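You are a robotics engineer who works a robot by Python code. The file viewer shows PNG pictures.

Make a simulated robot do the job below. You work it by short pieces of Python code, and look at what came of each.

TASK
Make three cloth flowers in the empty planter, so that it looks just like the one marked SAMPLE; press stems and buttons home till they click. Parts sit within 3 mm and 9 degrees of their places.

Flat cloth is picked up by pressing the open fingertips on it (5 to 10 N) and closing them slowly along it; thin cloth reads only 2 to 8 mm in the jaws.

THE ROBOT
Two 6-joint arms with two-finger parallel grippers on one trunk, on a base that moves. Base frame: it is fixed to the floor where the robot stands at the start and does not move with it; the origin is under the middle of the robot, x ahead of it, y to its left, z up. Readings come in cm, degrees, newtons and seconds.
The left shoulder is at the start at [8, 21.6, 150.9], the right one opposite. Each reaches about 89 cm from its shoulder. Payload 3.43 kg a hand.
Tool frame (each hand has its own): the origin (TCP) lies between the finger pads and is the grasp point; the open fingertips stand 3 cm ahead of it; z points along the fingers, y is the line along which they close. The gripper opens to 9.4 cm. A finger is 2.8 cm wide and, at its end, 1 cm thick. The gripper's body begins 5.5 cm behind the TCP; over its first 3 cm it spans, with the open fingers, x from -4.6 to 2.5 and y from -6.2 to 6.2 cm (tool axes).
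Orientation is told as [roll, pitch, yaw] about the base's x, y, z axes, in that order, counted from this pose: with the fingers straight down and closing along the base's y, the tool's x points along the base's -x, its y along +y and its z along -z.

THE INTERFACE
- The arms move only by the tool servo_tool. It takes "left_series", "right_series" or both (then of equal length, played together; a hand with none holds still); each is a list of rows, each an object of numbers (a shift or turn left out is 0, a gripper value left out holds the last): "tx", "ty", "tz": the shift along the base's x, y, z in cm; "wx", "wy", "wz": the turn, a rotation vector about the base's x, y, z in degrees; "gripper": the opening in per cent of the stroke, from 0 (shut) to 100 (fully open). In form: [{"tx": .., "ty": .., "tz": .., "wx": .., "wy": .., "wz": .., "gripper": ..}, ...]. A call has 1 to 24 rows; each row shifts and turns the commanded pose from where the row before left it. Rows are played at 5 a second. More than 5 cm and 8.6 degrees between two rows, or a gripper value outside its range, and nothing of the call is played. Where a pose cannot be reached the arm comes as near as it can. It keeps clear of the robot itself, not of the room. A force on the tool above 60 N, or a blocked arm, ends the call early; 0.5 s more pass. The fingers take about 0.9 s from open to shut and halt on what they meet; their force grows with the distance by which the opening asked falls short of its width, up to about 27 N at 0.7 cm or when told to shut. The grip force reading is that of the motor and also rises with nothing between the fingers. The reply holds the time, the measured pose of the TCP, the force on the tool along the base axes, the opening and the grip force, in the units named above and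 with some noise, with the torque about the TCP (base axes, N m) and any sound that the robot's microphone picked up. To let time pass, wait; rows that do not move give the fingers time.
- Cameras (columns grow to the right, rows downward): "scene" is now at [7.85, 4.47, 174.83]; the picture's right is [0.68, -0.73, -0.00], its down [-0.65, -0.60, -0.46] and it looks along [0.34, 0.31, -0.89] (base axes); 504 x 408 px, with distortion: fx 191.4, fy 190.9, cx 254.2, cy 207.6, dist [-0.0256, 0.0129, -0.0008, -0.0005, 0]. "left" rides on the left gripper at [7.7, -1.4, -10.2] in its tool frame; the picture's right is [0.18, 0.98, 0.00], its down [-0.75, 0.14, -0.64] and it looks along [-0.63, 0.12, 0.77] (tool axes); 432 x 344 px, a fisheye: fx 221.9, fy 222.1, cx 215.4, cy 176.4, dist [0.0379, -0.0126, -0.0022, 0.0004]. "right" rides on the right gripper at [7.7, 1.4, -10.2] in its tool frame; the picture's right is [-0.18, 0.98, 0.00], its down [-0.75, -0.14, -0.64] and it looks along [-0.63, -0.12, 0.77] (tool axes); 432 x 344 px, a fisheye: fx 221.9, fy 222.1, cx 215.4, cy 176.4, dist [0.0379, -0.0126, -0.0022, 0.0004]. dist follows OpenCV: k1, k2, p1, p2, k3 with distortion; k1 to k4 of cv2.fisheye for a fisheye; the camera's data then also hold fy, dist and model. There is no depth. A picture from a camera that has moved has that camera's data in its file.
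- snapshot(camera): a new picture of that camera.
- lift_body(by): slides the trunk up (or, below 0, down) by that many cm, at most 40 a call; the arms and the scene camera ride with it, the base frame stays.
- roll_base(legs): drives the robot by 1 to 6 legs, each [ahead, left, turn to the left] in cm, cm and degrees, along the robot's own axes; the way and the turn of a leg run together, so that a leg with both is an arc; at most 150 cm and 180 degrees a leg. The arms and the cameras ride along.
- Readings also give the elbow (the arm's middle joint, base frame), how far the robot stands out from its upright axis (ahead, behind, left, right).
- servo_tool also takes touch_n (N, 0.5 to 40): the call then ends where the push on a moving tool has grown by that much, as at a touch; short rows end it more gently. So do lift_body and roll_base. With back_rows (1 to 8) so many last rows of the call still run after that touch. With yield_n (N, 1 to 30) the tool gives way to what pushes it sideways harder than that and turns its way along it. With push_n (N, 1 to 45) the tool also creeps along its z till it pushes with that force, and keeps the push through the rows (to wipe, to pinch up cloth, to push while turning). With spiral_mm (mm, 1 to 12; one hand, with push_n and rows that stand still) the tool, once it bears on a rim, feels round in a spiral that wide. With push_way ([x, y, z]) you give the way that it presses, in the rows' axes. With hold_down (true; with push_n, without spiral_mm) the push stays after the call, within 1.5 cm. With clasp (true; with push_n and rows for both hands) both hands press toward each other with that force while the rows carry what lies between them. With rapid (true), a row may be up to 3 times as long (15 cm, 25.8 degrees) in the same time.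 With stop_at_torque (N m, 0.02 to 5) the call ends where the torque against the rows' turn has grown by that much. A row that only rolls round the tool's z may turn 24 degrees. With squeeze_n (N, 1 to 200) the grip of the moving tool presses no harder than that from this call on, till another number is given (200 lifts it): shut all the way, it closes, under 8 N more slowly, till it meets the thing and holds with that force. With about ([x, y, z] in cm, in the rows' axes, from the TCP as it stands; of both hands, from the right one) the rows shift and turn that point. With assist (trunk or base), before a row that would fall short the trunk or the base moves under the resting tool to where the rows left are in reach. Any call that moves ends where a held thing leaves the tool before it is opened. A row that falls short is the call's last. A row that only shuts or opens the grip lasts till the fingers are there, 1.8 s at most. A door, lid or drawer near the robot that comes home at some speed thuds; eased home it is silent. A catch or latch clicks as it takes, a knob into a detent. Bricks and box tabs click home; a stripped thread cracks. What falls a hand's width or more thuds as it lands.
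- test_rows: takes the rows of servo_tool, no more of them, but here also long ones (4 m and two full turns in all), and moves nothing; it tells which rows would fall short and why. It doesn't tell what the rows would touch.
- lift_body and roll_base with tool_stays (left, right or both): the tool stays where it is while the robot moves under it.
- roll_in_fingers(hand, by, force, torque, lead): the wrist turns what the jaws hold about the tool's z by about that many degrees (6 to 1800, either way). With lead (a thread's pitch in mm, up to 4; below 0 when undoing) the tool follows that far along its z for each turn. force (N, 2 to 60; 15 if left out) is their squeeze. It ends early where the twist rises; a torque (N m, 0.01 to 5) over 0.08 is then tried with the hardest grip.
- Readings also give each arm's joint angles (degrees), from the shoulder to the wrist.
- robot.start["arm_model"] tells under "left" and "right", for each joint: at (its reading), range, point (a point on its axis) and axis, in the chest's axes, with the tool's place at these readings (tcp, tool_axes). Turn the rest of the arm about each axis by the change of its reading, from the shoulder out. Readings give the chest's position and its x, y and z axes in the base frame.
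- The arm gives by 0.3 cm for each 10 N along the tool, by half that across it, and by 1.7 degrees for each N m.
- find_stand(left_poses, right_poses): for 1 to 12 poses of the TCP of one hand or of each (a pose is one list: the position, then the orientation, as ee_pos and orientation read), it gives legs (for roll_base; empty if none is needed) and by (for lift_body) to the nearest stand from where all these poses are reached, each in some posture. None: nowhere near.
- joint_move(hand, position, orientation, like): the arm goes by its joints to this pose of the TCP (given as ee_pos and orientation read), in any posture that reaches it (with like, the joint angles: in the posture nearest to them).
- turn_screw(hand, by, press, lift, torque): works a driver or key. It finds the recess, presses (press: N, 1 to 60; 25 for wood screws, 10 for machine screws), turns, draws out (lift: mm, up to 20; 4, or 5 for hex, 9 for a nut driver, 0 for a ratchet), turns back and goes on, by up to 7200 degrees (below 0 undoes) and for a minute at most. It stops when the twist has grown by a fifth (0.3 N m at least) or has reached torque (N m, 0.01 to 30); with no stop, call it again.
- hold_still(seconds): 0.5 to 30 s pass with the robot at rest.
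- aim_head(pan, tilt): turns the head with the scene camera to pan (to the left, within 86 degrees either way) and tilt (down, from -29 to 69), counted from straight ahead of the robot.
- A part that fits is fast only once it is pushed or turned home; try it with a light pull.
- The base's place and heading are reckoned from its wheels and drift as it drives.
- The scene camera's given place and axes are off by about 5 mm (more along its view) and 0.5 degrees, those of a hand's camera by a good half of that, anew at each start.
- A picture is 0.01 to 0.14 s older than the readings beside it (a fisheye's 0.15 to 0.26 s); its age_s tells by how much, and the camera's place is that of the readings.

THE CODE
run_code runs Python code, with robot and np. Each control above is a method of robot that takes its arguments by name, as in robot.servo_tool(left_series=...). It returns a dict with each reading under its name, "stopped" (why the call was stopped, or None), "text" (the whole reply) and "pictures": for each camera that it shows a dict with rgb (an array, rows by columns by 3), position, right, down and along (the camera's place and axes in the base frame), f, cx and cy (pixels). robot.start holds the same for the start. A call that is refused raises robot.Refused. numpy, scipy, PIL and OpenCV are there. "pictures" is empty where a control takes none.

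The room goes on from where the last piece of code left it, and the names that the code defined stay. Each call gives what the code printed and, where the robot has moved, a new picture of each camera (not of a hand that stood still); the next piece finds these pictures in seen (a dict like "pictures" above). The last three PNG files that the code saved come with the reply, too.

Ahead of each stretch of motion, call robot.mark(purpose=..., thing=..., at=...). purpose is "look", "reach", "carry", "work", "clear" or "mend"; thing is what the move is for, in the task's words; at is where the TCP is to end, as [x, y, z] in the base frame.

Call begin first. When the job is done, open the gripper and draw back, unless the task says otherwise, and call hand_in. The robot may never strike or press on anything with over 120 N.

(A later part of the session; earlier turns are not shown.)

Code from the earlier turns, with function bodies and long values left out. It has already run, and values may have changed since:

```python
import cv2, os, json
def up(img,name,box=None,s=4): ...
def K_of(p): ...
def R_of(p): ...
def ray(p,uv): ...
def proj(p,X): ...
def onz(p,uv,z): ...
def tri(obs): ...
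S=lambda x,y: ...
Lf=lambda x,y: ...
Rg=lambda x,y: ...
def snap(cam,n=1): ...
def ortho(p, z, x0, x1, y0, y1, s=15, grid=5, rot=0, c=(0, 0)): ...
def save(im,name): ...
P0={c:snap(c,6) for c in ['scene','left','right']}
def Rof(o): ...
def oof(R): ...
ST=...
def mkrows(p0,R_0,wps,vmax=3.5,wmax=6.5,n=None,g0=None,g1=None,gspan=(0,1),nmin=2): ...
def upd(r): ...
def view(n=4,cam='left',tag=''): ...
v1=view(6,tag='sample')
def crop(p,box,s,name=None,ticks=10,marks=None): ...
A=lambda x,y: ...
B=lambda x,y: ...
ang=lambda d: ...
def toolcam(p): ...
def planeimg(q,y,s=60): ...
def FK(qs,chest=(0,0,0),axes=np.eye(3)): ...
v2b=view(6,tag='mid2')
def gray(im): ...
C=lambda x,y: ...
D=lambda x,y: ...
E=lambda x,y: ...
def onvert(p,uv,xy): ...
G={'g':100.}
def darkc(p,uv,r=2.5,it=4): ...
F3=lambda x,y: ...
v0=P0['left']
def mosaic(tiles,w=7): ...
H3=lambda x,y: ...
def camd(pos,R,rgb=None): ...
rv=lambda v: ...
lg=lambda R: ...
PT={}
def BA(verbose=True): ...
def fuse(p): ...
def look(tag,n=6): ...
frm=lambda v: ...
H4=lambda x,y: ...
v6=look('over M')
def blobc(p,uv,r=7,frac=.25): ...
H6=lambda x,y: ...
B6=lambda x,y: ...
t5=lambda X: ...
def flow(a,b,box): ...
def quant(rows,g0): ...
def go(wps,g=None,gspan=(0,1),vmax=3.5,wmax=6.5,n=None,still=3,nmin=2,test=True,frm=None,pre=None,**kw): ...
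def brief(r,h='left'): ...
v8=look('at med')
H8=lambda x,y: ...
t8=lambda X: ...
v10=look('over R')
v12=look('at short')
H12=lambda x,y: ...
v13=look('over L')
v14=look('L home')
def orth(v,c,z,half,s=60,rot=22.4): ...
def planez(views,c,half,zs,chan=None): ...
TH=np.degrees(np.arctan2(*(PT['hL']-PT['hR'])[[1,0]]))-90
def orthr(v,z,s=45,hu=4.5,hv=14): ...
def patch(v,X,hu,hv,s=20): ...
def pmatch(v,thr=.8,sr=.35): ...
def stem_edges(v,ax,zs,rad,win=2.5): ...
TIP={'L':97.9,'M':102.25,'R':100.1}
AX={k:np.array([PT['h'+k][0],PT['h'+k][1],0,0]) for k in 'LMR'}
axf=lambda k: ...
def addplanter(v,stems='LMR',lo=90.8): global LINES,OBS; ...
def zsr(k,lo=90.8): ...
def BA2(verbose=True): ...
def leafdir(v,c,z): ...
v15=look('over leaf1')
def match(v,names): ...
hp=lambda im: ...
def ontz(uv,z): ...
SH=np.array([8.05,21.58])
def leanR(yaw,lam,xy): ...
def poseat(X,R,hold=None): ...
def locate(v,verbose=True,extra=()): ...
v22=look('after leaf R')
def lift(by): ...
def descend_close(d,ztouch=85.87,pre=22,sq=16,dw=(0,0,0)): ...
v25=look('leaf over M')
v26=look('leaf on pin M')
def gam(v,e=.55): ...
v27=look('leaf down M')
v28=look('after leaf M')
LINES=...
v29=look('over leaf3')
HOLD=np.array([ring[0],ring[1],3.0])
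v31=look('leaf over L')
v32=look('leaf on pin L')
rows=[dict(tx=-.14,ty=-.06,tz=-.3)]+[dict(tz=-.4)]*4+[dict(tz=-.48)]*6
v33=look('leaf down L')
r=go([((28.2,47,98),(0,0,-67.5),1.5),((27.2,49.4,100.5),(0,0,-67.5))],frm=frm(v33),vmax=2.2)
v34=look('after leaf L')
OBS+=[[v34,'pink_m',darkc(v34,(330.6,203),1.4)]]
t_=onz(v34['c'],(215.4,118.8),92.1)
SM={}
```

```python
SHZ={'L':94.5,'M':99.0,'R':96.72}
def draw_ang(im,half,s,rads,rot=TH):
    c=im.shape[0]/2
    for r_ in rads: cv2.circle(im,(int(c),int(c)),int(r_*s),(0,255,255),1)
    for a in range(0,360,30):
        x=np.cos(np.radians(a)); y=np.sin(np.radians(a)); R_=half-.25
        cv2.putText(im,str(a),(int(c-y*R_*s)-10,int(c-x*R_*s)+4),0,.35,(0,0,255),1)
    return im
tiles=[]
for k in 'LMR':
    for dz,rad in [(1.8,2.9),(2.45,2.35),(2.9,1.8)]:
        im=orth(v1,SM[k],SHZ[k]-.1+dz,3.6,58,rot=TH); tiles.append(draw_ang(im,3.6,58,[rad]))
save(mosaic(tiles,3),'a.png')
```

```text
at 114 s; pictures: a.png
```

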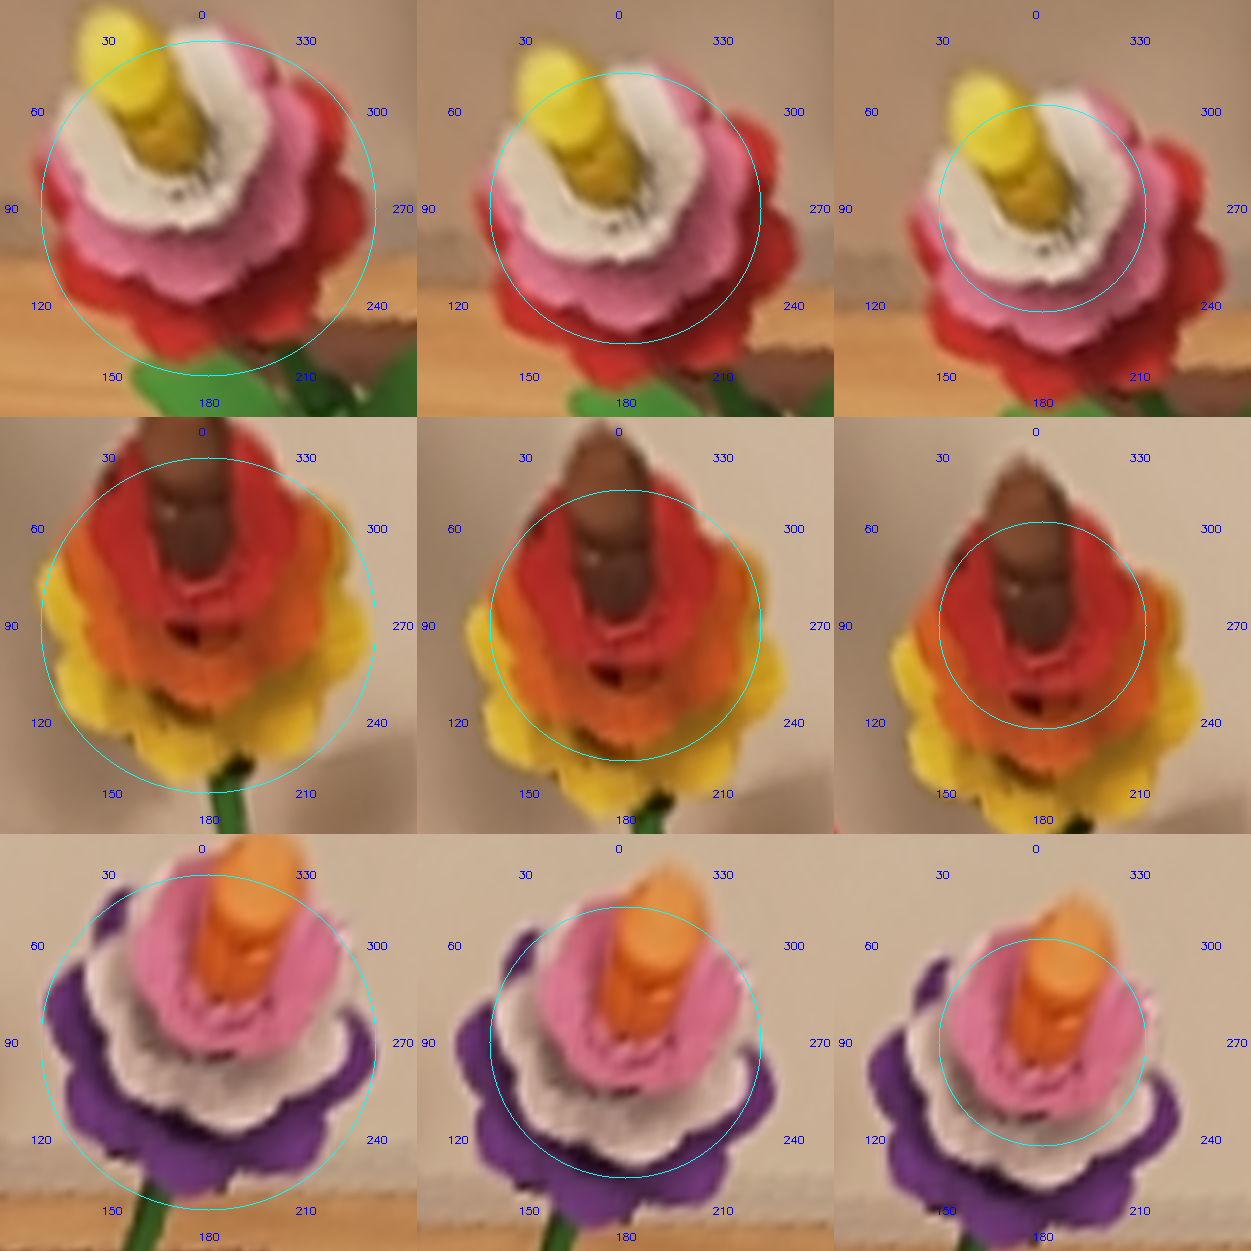

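```python
def polar(v,c,z,r0,r1,a0=0,a1=360,rot=TH,sa=3,sr=70):
    aa=np.radians(np.arange(a0,a1,1/sa)+rot); rr=np.arange(r1,r0,-1/sr); Rr,Aa=np.meshgrid(rr,aa,indexing='ij')
    uv=proj(v['c'],np.stack([c[0]+Rr.ravel()*np.cos(Aa.ravel()),c[1]+Rr.ravel()*np.sin(Aa.ravel()),np.full(Rr.size,z)],1)).astype(np.float32)
    im=cv2.remap(v['rgb'],uv[:,0].reshape(Rr.shape),uv[:,1].reshape(Rr.shape),cv2.INTER_CUBIC)
    for a in range(a0,a1,10):
        q=int((a-a0)*sa); cv2.line(im,(q,0),(q,6 if a%30 else 12),(0,255,255),1)
        if a%30==0: cv2.putText(im,str(a),(q-10,22),0,.35,(0,255,255),1)
    return im
rows_=[]
for dz,r0,r1 in [(2.02,2.0,3.4),(2.75,1.5,2.9),(3.3,1.0,2.4)]:
    for k in 'LMR': rows_.append(polar(v1,SM[k],SHZ[k]-.1+dz,r0,r1))
save(np.vstack(rows_),'a.png')
save(mosaic([crop(gam(v32,.8),(388,246,420,278),14,ticks=0),crop(gam(v33,.8),(398,266,430,298),14,ticks=0),crop(gam(v34,.8),(372,252,404,284),14,ticks=0),crop(gam(v32,.8),(368,284,400,316),14,ticks=0),crop(P0['right'],(388,232,420,264),14,ticks=0),crop(P0['right'],(352,238,384,270),14,ticks=0)],3),'b.png')
```

```text
at 114 s; pictures: a.png, b.png
```

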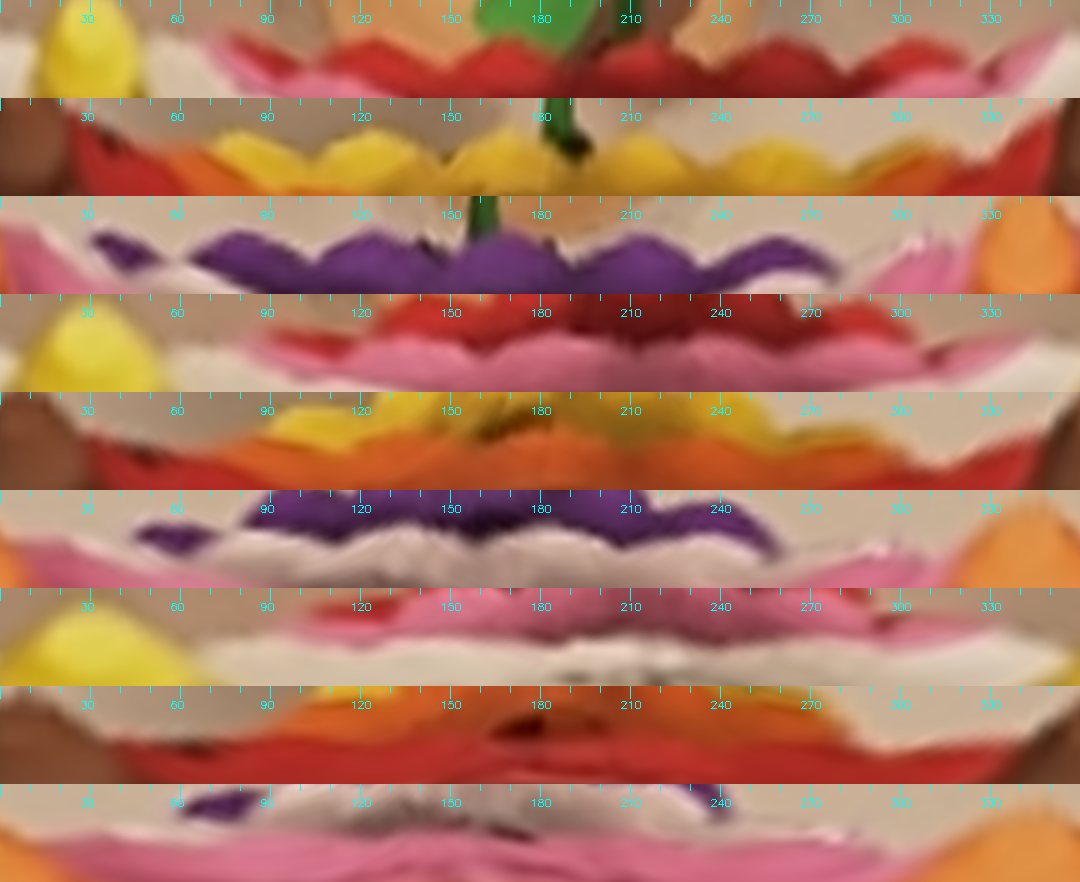

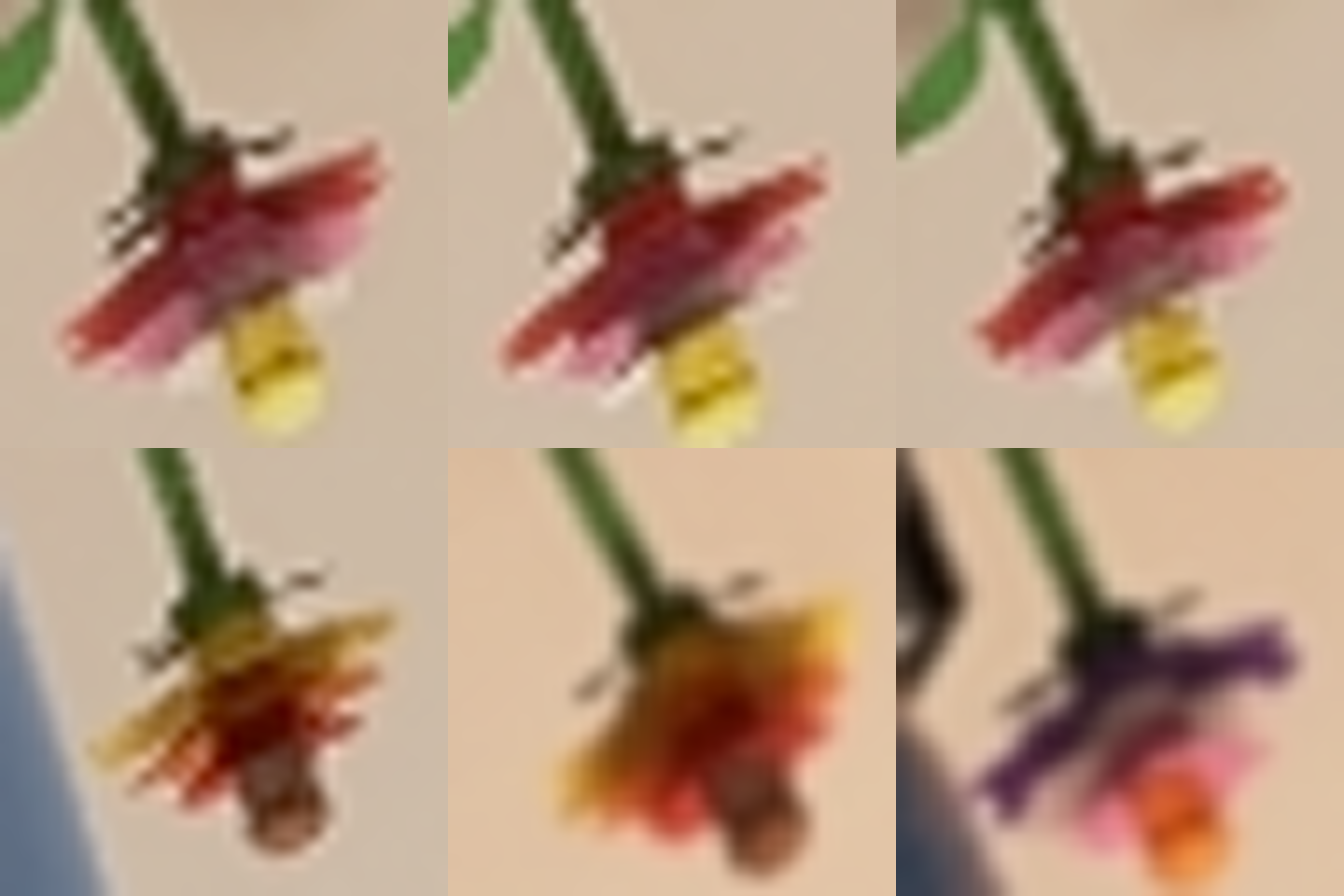

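```python
def stretch(im):
    im=im.astype(np.float32); lo=np.percentile(im,2,axis=(0,1)); hi=np.percentile(im,98,axis=(0,1)); return np.clip((im-lo)/(hi-lo)*255,0,255).astype(np.uint8)
tiles=[draw_ang(orth(v1,SM[k],SHZ[k]-.1+3.25,2.4,90,rot=TH),2.4,90,[]) for k in 'LMR']
def lobes(v,c,z,n,rad,show=True):
    aa=np.arange(0,360,2.); rr=np.arange(rad*.62,rad*1.2,.03); Rr,Aa=np.meshgrid(rr,np.radians(aa),indexing='ij')
    uv=proj(v['c'],np.stack([c[0]+Rr.ravel()*np.cos(Aa.ravel()),c[1]+Rr.ravel()*np.sin(Aa.ravel()),np.full(Rr.size,z)],1)).astype(np.float32)
    im=cv2.remap(v['rgb'].astype(np.float32),uv[:,0].reshape(Rr.shape),uv[:,1].reshape(Rr.shape),cv2.INTER_LINEAR)
    bg=np.median(im[-3:].reshape(-1,3),0); f=np.linalg.norm(im-bg,axis=2); f=np.clip(f/np.percentile(f[:4],75),0,1); f=np.clip((f-.35)/.3,0,1).sum(0)
    F={m:(f*np.exp(1j*m*np.radians(aa))).mean() for m in range(4,10)}
    best=max(F,key=lambda m:abs(F[m]))
    return best,(np.degrees(np.angle(F[n]))/n)%(360/n)
PARTS={'calyx1':(5,1.85,83.45),'calyx2':(5,1.85,83.45),'calyx3':(5,1.85,83.45),'purple':(8,2.9,84.0),'yellow':(8,2.9,84.0),'red_b':(8,2.9,84.0),'white_m':(7,2.35,83.85),'orange':(7,2.35,83.85),'pink_m':(7,2.35,83.85),'white_s':(6,1.8,83.65),'red_s':(6,1.8,83.65),'pink_s':(6,1.8,83.65)}
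VS={'calyx1':[v2b,v10,v22],'calyx2':[v2b,v0,v10],'calyx3':[v6,v13,v14],'purple':[v0,v25,v31],'yellow':[v2b,v6,v0],'red_b':[v34,v32,v26],'white_m':[v8,v12,v22],'orange':[v29,v6,v10],'pink_m':[v15,v0,v26],'white_s':[v0,v26,v34],'red_s':[v0,v13,v6],'pink_s':[v0,v34]}
PH={}
for n,(m,rad,z) in PARTS.items():
    l=[lobes(v,PT[n],z,m,rad) for v in VS[n]]; PH[n]=(np.degrees(np.angle(np.mean([np.exp(1j*np.radians(x[1]*m)) for x in l])))/m)%(360/m)
    print(n,[(a,round(float(b),1)) for a,b in l],round(PH[n],1))
tiles+=[draw_ang(orth(v,PT[n],83.65,2.4,90,rot=0),2.4,90,[]) for v,n in [(v0,'red_s'),(v34,'pink_s'),(v26,'white_s')]]
save(mosaic(tiles,3),'a.png')
```

```text
calyx1 [(5, 64.2), (5, 64.7), (5, 64.8)] 64.6
calyx2 [(5, 38.8), (5, 38.2), (5, 38.9)] 38.6
calyx3 [(5, 18.9), (5, 19.6), (5, 19.3)] 19.3
purple [(8, 32.2), (8, 32.6), (8, 32.5)] 32.4
yellow [(8, 0.1), (8, 45.0), (8, 44.8)] 44.9
red_b [(7, 16.1), (8, 15.2), (8, 13.8)] 15.0
white_m [(7, 45.9), (7, 46.0), (7, 46.1)] 46.0
orange [(7, 38.5), (7, 39.0), (7, 38.5)] 38.7
pink_m [(7, 19.7), (7, 19.8), (7, 19.8)] 19.8
white_s [(6, 9.1), (6, 8.9), (6, 8.8)] 9.0
red_s [(6, 34.4), (6, 33.2), (6, 35.2)] 34.3
pink_s [(6, 29.7), (6, 29.0)] 29.4
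at 114 s; pictures: a.png
```

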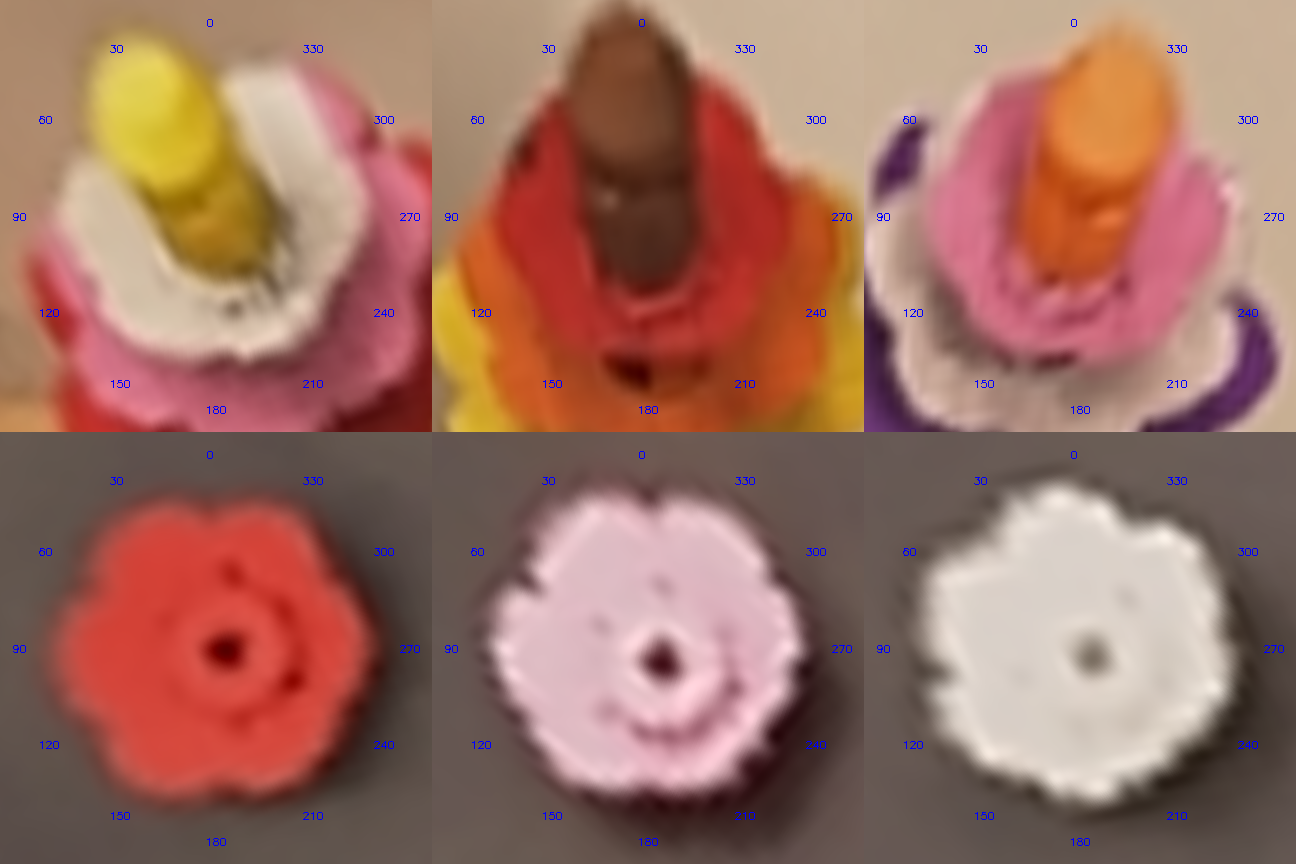

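```python
TGT={5:4.3,8:11.6,7:2.6,6:51.3}
def need(n):
    m=PARTS[n][0]; per=360/m; return (TGT[m]-PH[n]+per/2)%per-per/2
print({n:round(need(n),1) for n in PARTS})
OBS+=[[v34,'tL',np.array([208.4,193.2]),.4]]
x=PT['calyx3']; yaw=22.3-need('calyx3')
robot.mark(purpose='reach',thing='calyx',at=[x[0],x[1],88.3])
r=go([((24,56.5,97),(0,0,-5),3),((x[0],x[1],88.3),(0,0,yaw))],g=48,gspan=(.2,.6),frm=frm(v34),vmax=3,wmax=7.5)
v35=look('over calyx3'); match(v35,['calyx3','red_s','purple']); addplanter(v35,''); locate(v35); crop(v35,(0,30,340,260),4,'a.png')
```

```text
{'calyx1': np.float64(11.7), 'calyx2': np.float64(-34.3), 'calyx3': np.float64(-15.0), 'purple': np.float64(-20.8), 'yellow': np.float64(11.7), 'red_b': np.float64(-3.4), 'white_m': np.float64(8.0), 'orange': np.float64(15.4), 'pink_m': np.float64(-17.2), 'white_s': np.float64(-17.7), 'red_s': np.float64(17.0), 'pink_s': np.float64(21.9)}
t 118.0 p [22.57, 58.96, 88.42] o [-0.3, -0.2, 36.9] F [-0.1, -0.4, -0.2] open 4.55 gf 0.1 chest 150.76 stop  []
over calyx3 tool [22.67 58.97 88.3 ] [-0.23 -0.19 36.94]
calyx3 [0.4 1.4]; purple [-0.4  0.7]; 
  loc over calyx3 [22.65 58.9  88.23] [-0.23 -0.16 36.97] n 4 0 cost 11.9
at 118 s; pictures: scene, left, a.png
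```

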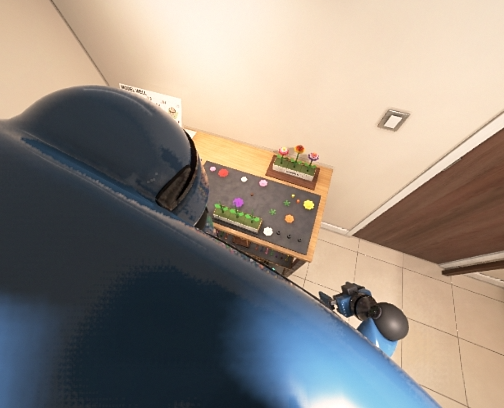

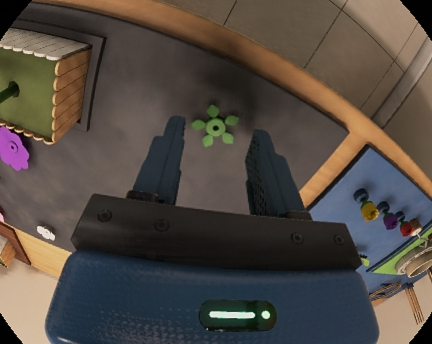

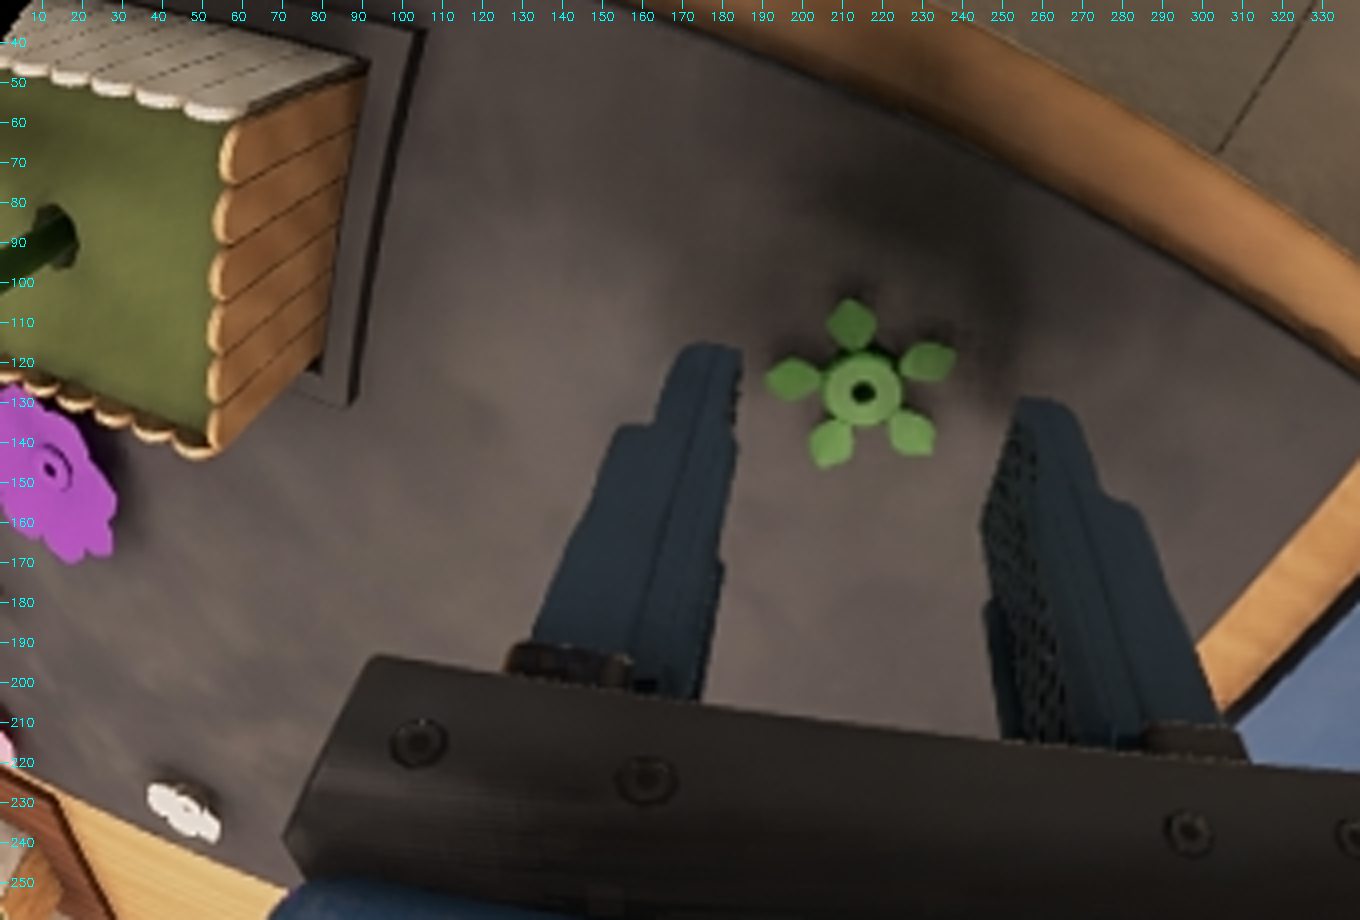

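```python
x=onz(v35['c'],darkc(v35,(215.1,127.6),4.5),83.45); d=x-v35['tp']; print(d)
r=descend_close(d,pre=42,sq=7,dw=(.1,.2,.3))
r=upd(robot.hold_still(seconds=.5)); brief(r)
v36=look('grip calyx3'); crop(gam(v36,.7),(170,90,270,200),9,'a.png')
```

```text
[ 0.06 -0.09 -4.78]
t 120.1 p [22.91, 58.72, 85.95] o [0.3, 0.0, 37.3] F [0.2, 0.4, 1.4] open 4.55 gf 0.0 chest 150.76 stop stopped in row 8 (left hand): the force on the tool changed by as much as was asked; the c []
t 122.0 p [22.92, 58.75, 86.17] o [0.3, 0.0, 37.3] F [-0.1, -0.7, -0.5] open 3.38 gf 7.7 chest 150.76 stop  []
t 122.6 p [22.93, 58.76, 86.13] o [0.3, 0.0, 37.3] F [0.5, -0.6, 0.8] open 3.38 gf 7.5 chest 150.76 stop  []
grip calyx3 tool [22.91 58.71 86.09] [ 0.32 -0.06 37.31]
at 123 s; pictures: scene, left, a.png
```

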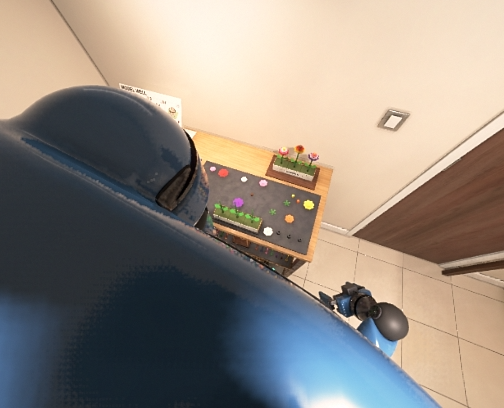

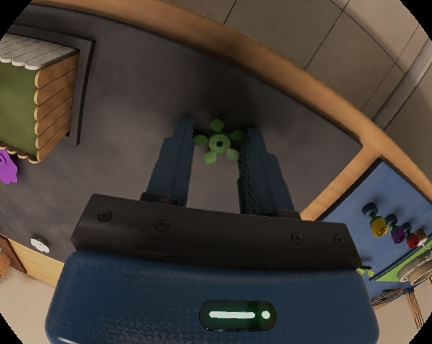

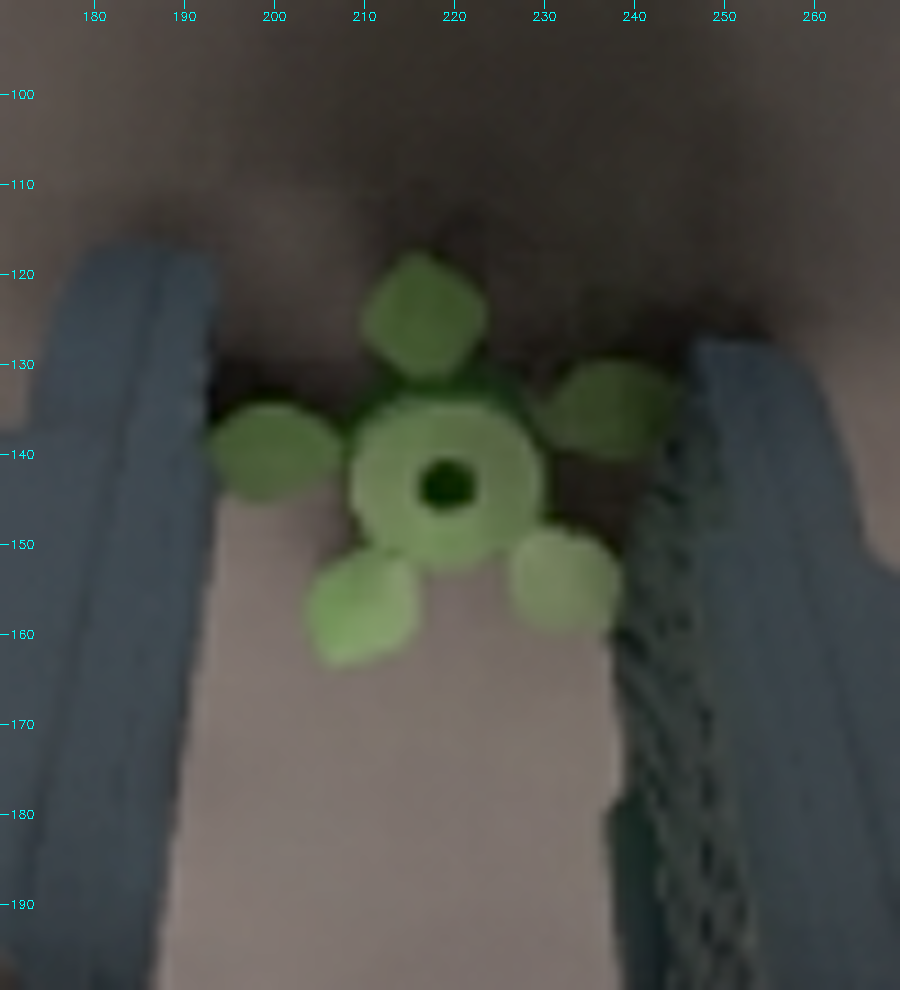

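```python
OBS+=[[v32,'tL',np.array([214.6,156.0]),.8]]
match(v36,['purple']); 
def sethold(v,uv,ztop,zbot,r_=4):
    global HOLD,HUV,HZ
    HUV=darkc(v,uv,r_); zt=v['tp'][2]-ztop; h=ontz(HUV,zt); HZ=zt
    HOLD=h+v['tR'].T@np.array([0,0,zbot-ztop]); print('hole px',HUV,'top',h,'bottom',HOLD)
sethold(v36,(219.2,143.4),83.46,82.67)
PIN={'L':np.array([28.98,45.2,98.15]),'M':PT['tM'].copy(),'R':PT['tR'].copy()}
w=poseat(PIN['L']+[0,0,.55],Rof((0,0,22.3))); print(w)
robot.mark(purpose='carry',thing='calyx',at=[29,45.1,98.2])
r=go([((22.9,58.4,92),(0,0,37),3),((26,51.5,102.8),(0,0,25),2.5),w],frm=frm(v36),vmax=3)
v37=look('calyx over L'); match(v37,['purple','calyx1','red_s','white_m','orange']); addplanter(v37,'MR',lo=92.5); locate(v37)
print('hub bottom',v37['tp']+v37['tR']@HOLD,'pin',PIN['L'],darkc(v37,HUV,4))
crop(v37,(170,70,270,180),9,'a.png',marks=list(proj(v37['c'],[PIN['L'],np.r_[PIN['L'][:2],94.5],np.r_[PIN['L'][:2],91.2]])))
```

```text
hole px [219.17 143.46] top [-0.01  0.19  2.63] bottom [-0.01  0.18  3.42]
(array([ 29.04,  45.03, 102.12]), array([ 0. ,  0. , 22.3]))
t 125.4 p [28.79, 45.0, 101.98] o [0.1, 0.0, 22.6] F [0.7, -0.3, -0.5] open 3.38 gf 7.2 chest 150.76 stop  []
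calyx over L tool [ 28.87  44.99 101.96] [ 0.1  -0.07 22.69]
purple [1.1 0.7]; calyx1 [-0.1 -0.1]; red_s [-0.2 -0.3]; white_m [-0.1  0.1]; orange [ 0.  -1.6]; 
  loc calyx over L [ 28.91  44.95 101.99] [ 0.14 -0.09 22.69] n 23 32 cost 28.6
hub bottom [28.84 45.13 98.58] pin [28.98 45.2  98.15] [218.91 143.83]
at 125 s; pictures: scene, left, a.png
```

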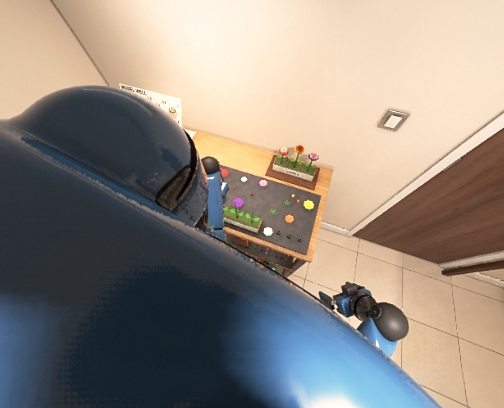

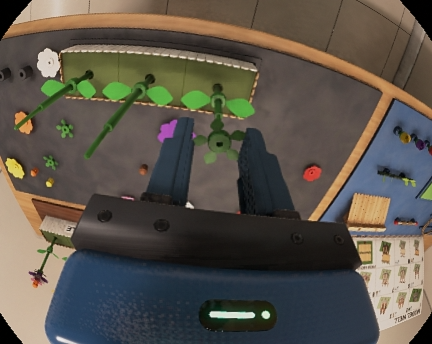

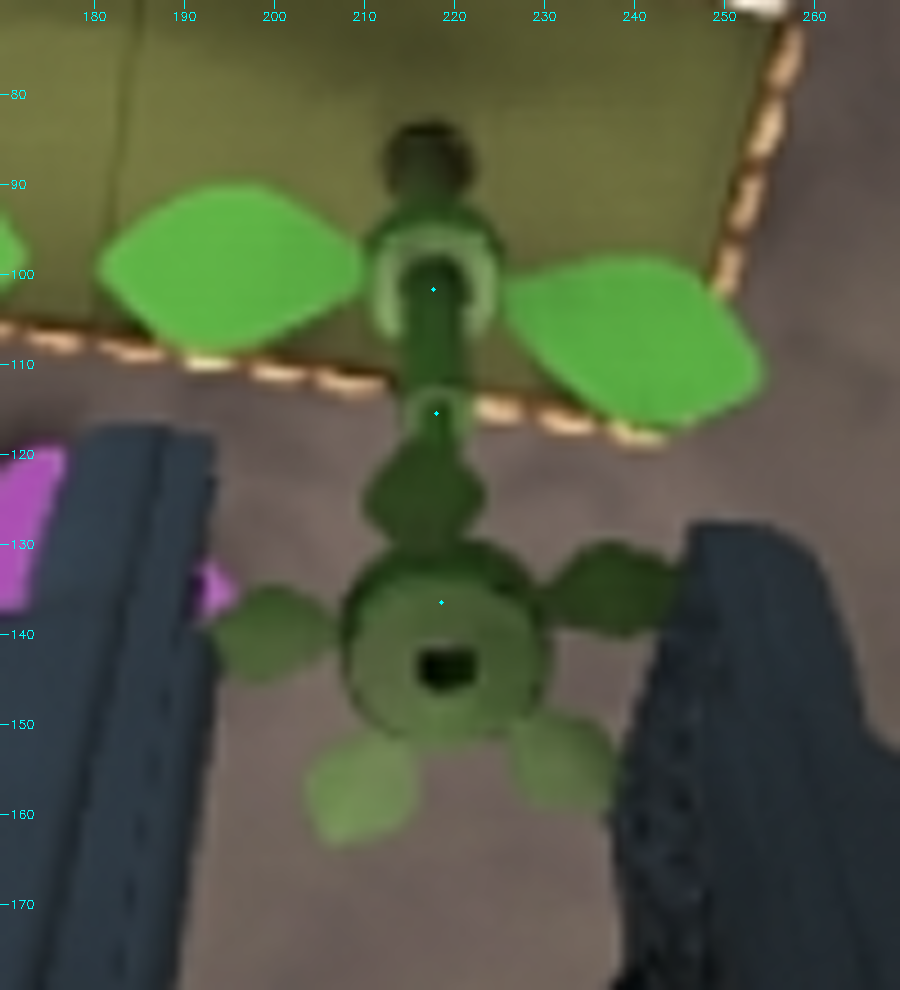

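```python
sethold(v36,(219.2,143.4),83.46,82.87)
CMD=np.array([28.99,44.98]); ERRS=[]
def servo(rows,**kw):
    global CMD
    r=upd(robot.servo_tool(left_series=[{k:float(v) for k,v in x.items()} for x in rows],**kw))
    n=len(rows)
    if r['stopped']:
        import re; m=re.search(r'row (\d+)',r['stopped']); n=int(m.group(1)) if m else n
    CMD=CMD+np.array([sum(x.get('tx',0) for x in rows[:n]),sum(x.get('ty',0) for x in rows[:n])])
    for x in rows[:n]: G['g']=x.get('gripper',G['g'])
    brief(r); return r
def go(wps,g=None,gspan=(0,1),vmax=3.5,wmax=6.5,n=None,still=3,nmin=2,frm=None,pre=None,**kw):
    p0,o0=(ST['left']['p'],ST['left']['o']) if frm is None else frm
    g0=G['g']
    for x in (pre or []): g0=x.get('gripper',g0)
    rows=(pre or [])+quant(mkrows(p0,Rof(o0),wps,vmax=vmax,wmax=wmax,n=n,g0=g0,g1=g,gspan=gspan,nmin=nmin),g0)
    assert len(rows)<=24,len(rows)
    k=min(still,24-len(rows)); rows+=[dict(tx=0.)]*k
    t=robot.test_rows(left_series=rows)
    if not t['text'].startswith('every row'): print('NOT MOVED:',t['text']); raise RuntimeError('reach')
    r=servo(rows,**kw)
    if k<still and not r['stopped']: r=upd(robot.hold_still(seconds=.5))
    return r
LEFT={'purple','calyx1','calyx2','red_s','white_m','orange','pink_m','red_b','white_s','pink_s','yellow'}
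def plook(tag,stems='',lo=92.5,parts=('calyx1','white_m','red_s')):
    v=fuse(view(6,tag=tag))
    for it in range(2):
        addplanter(v,stems,lo); locate(v,it==1)
    ERRS.append(v['tp'][:2]-CMD); print('  err vs cmd',ERRS[-1])
    return v
def off(v,k):
    b=v['tp']+v['tR']@HOLD; d=PIN[k]-b; print('  hub bottom',b,'to pin',d,'in tool',v['tR'].T@d); return d
r=servo([dict(tx=.12,ty=.03,tz=-.3,wz=-.2)]+[dict(tx=0)]*3,touch_n=2.5)
v38=plook('calyx near L','MR'); off(v38,'L')
crop(v38,(190,90,250,170),10,'a.png',marks=list(proj(v38['c'],[PIN['L'],np.r_[PIN['L'][:2],94.5],np.r_[PIN['L'][:2],91.2]])))
```

```text
hole px [219.17 143.46] top [-0.01  0.19  2.63] bottom [-0.01  0.18  3.22]
t 126.4 p [28.89, 45.0, 101.77] o [0.2, -0.1, 22.2] F [0.8, -0.9, 0.5] open 3.38 gf 7.5 chest 150.76 stop  []
  loc calyx near L [ 29.04  45.04 101.73] [ 0.17 -0.09 22.17] n 18 33 cost 8.0
  err vs cmd [-0.07  0.03]
  hub bottom [28.97 45.22 98.52] to pin [ 0.01 -0.02 -0.37] in tool [ 0.   -0.03  0.37]
at 126 s; pictures: scene, a.png
```

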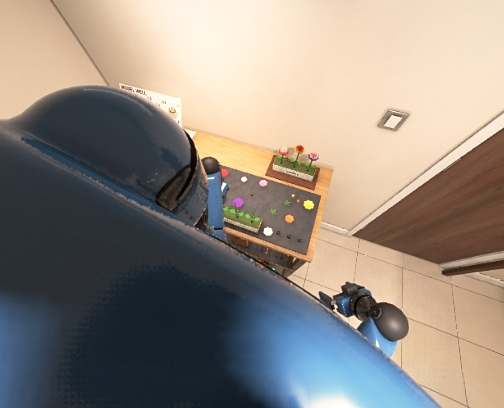

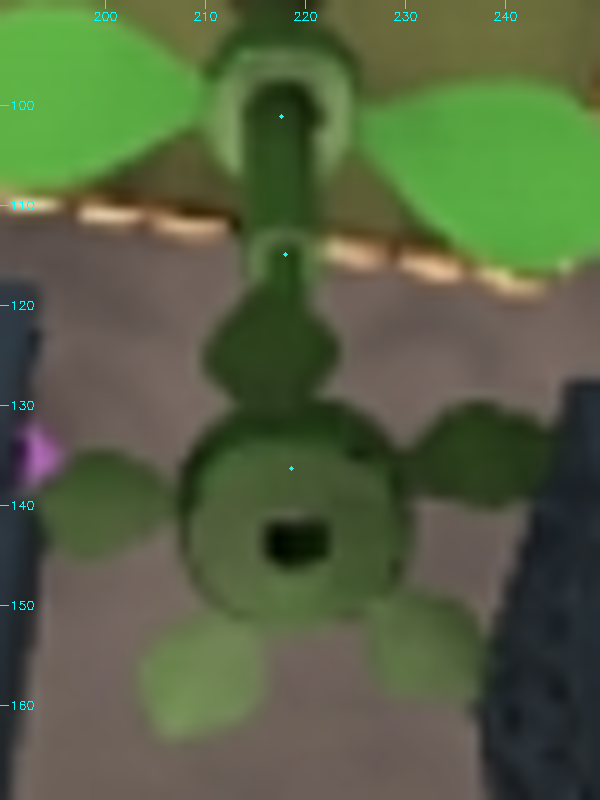

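```python
r=servo([dict(tz=-.25)]*4+[dict(tz=-.5)]*5+[dict(tz=-.2)]*4,touch_n=2.5)
r=upd(robot.hold_still(seconds=.5)); brief(r)
v39=plook('calyx on L','MR'); off(v39,'L')
crop(gam(v39,.7),(190,90,250,190),9,'a.png',marks=list(proj(v39['c'],[PIN['L']])))
```

```text
t 129.7 p [28.98, 45.13, 97.84] o [0.2, -0.1, 22.2] F [-0.3, -0.3, 0.3] open 3.38 gf 7.5 chest 150.76 stop stopped in row 13 (left hand): the force on the tool changed by as much as was asked; the  []
t 130.2 p [28.98, 45.13, 97.84] o [0.2, -0.1, 22.2] F [-0.7, -0.1, 0.7] open 3.38 gf 7.1 chest 150.76 stop  []
  loc calyx on L [29.12 45.02 97.84] [ 0.16 -0.13 22.17] n 14 26 cost 7.6
  err vs cmd [0.01 0.01]
  hub bottom [29.06 45.21 94.62] to pin [-0.08 -0.01  3.53] in tool [ 0.07  0.04 -3.53]
at 130 s; pictures: scene, left, a.png
```

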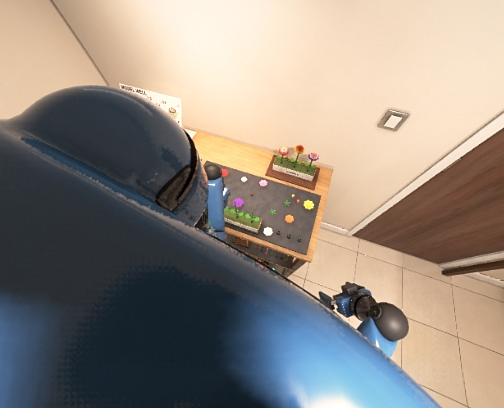

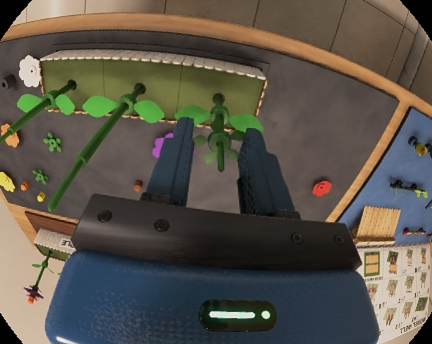

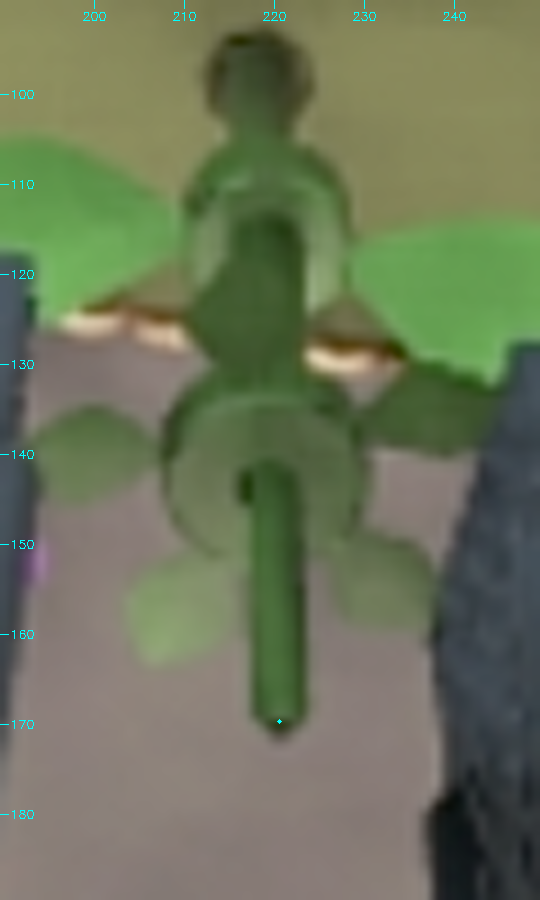

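```python
OBS+=[[v39,'tL',np.array([220.6,171.0]),.4]]
PIN['L']=np.array([29.01,45.21,98.22]); AX['L']=np.array([28.99,45.2,.002,.001]); TIP['L']=98.22
LINES=[l for l in LINES if l[1]!='L']
def pct(cm): return float(np.clip(cm/9.45*100,0,100))
robot.mark(purpose='clear',thing='calyx',at=[29.1,45,102.5])
r=servo([dict(gripper=pct(4.4)),dict(tx=0)])
x=PT['red_b']
robot.mark(purpose='reach',thing='large red petal',at=[x[0],x[1],88.3])
r=go([((29.12,45.02,103),(0,0,22.3),1.5),((x[0],x[1],103.3),(0,0,37.5))],g=pct(7),gspan=(.4,.8),frm=frm(v39),vmax=3.2,still=0)
r=lift(-15); r=upd(robot.hold_still(seconds=.5)); brief(r)
v40=look('over red_b'); match(v40,['red_b','pink_s','white_s','red_s','pink_m']); locate(v40); print(v40['tp'][:2]-CMD,lobes(v40,PT['red_b'],84.05,8,2.9)); crop(v40,(60,10,400,215),4,'a.png')
```

```text
t 131.3 p [28.99, 45.14, 97.81] o [0.2, -0.1, 22.2] F [0.2, 0.5, 0.2] open 4.42 gf 0.1 chest 150.76 stop  []
t 134.2 p [47.18, 65.49, 103.31] o [-0.2, 0.1, 37.7] F [-0.2, 0.3, -1.0] open 6.91 gf 0.1 chest 150.76 stop  []
t 136.6 p [47.21, 65.47, 88.28] o [-0.2, -0.1, 37.6] F [0.2, 0.4, -0.6] open 6.91 gf 0.1 chest 136.0 stop  []
t 137.1 p [47.22, 65.48, 88.24] o [-0.2, -0.1, 37.6] F [0.1, 0.3, -0.8] open 6.91 gf 0.1 chest 135.99 stop  []
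over red_b tool [47.26 65.36 88.24] [-0.18 -0.07 37.6 ]
red_b [-0.4 -0.7]; pink_s [ 3. -3.]; white_s [0.1 0.2]; red_s [0.2 0.2]; 
  loc over red_b [47.26 65.37 88.25] [-0.19 -0.08 37.6 ] n 3 0 cost 6.5
[-0.09  0.06] (8, np.float64(14.419287938035742))
at 137 s; pictures: scene, right, left, a.png
```

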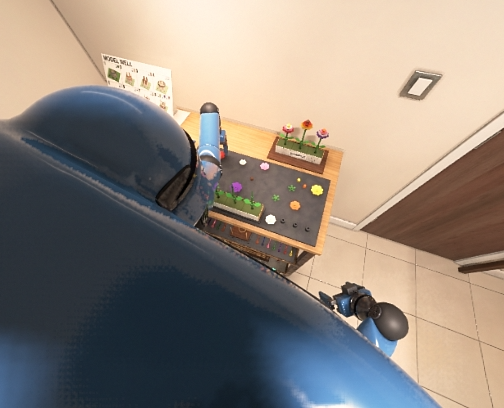

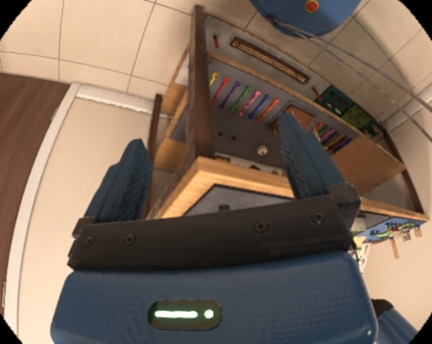

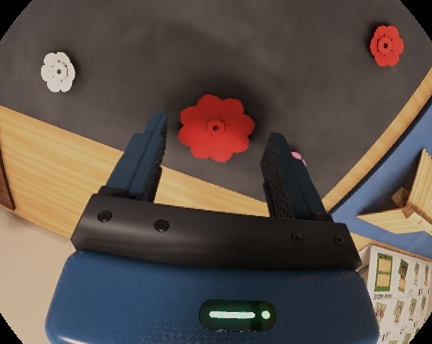

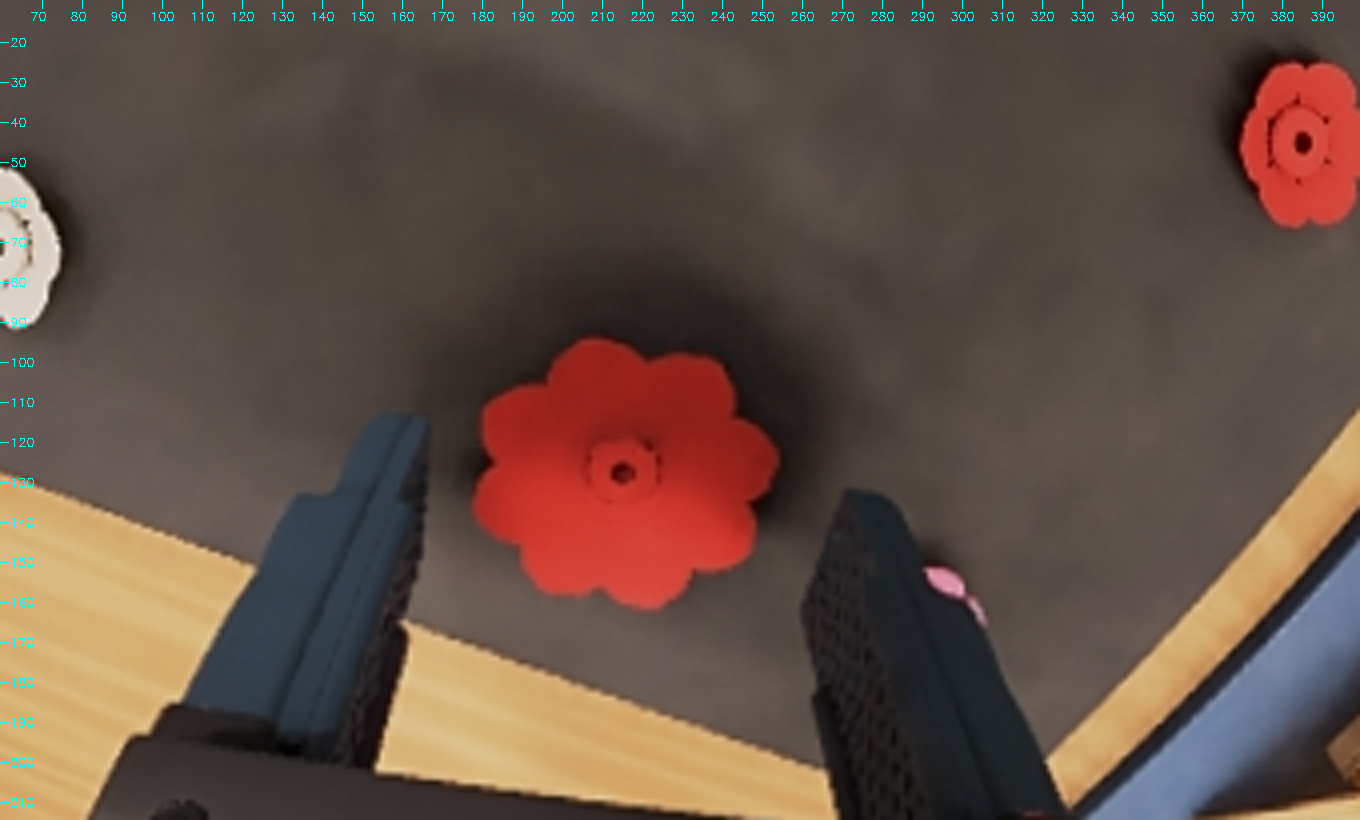

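```python
def grab(v,name,z=86.2,yaw=None,sq=7,R=None,xy=None,width=None):
    if xy is None:
        u=proj(v['c'],PT[name])[0]; xy=onz(v['c'],darkc(v,u,4.5),83.45)
    R=Rof((0,0,yaw)) if R is None else R
    tgt=np.r_[xy[:2],z]
    tgt[:2]-=(R@np.array([0,0,z-83.7]))[:2]
    d=tgt-v['tp']; dw=lg(R@v['tR'].T); n=4; print('  move',d,dw)
    r=servo([dict(tx=d[0]/n,ty=d[1]/n,tz=d[2]/n,wx=dw[0]/n,wy=dw[1]/n,wz=dw[2]/n)]*n,touch_n=3)
    if r['stopped']: print('UNEXPECTED TOUCH'); return None
    r=servo([dict(gripper=0)]+[dict(tx=0)]*3,squeeze_n=sq)
    g=look('grip '+name); LEFT.discard(name); return g
v41=grab(v40,'red_b',yaw=37.0)
match(v41,['white_s','red_s']); locate(v41)
crop(gam(v41,.7),(160,90,280,200),8,'a.png')
```

```text
move [ 0.08 -0.11 -2.05] [ 0.11  0.18 -0.6 ]
t 138.3 p [47.37, 65.23, 86.11] o [-0.2, 0.0, 37.1] F [0.5, 0.6, 0.1] open 6.91 gf 0.2 chest 135.99 stop  []
t 140.4 p [47.37, 65.31, 86.22] o [-0.2, 0.1, 37.1] F [-0.3, 0.0, -0.1] open 5.42 gf 6.9 chest 135.99 stop  []
grip red_b tool [47.4  65.26 86.14] [-0.21  0.07 37.07]
white_s [0.  0.4]; red_s [0.1 0.4]; 
  loc grip red_b [47.39 65.24 86.13] [-0.21  0.07 37.07] n 2 0 cost 2.1
at 140 s; pictures: scene, left, a.png
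```

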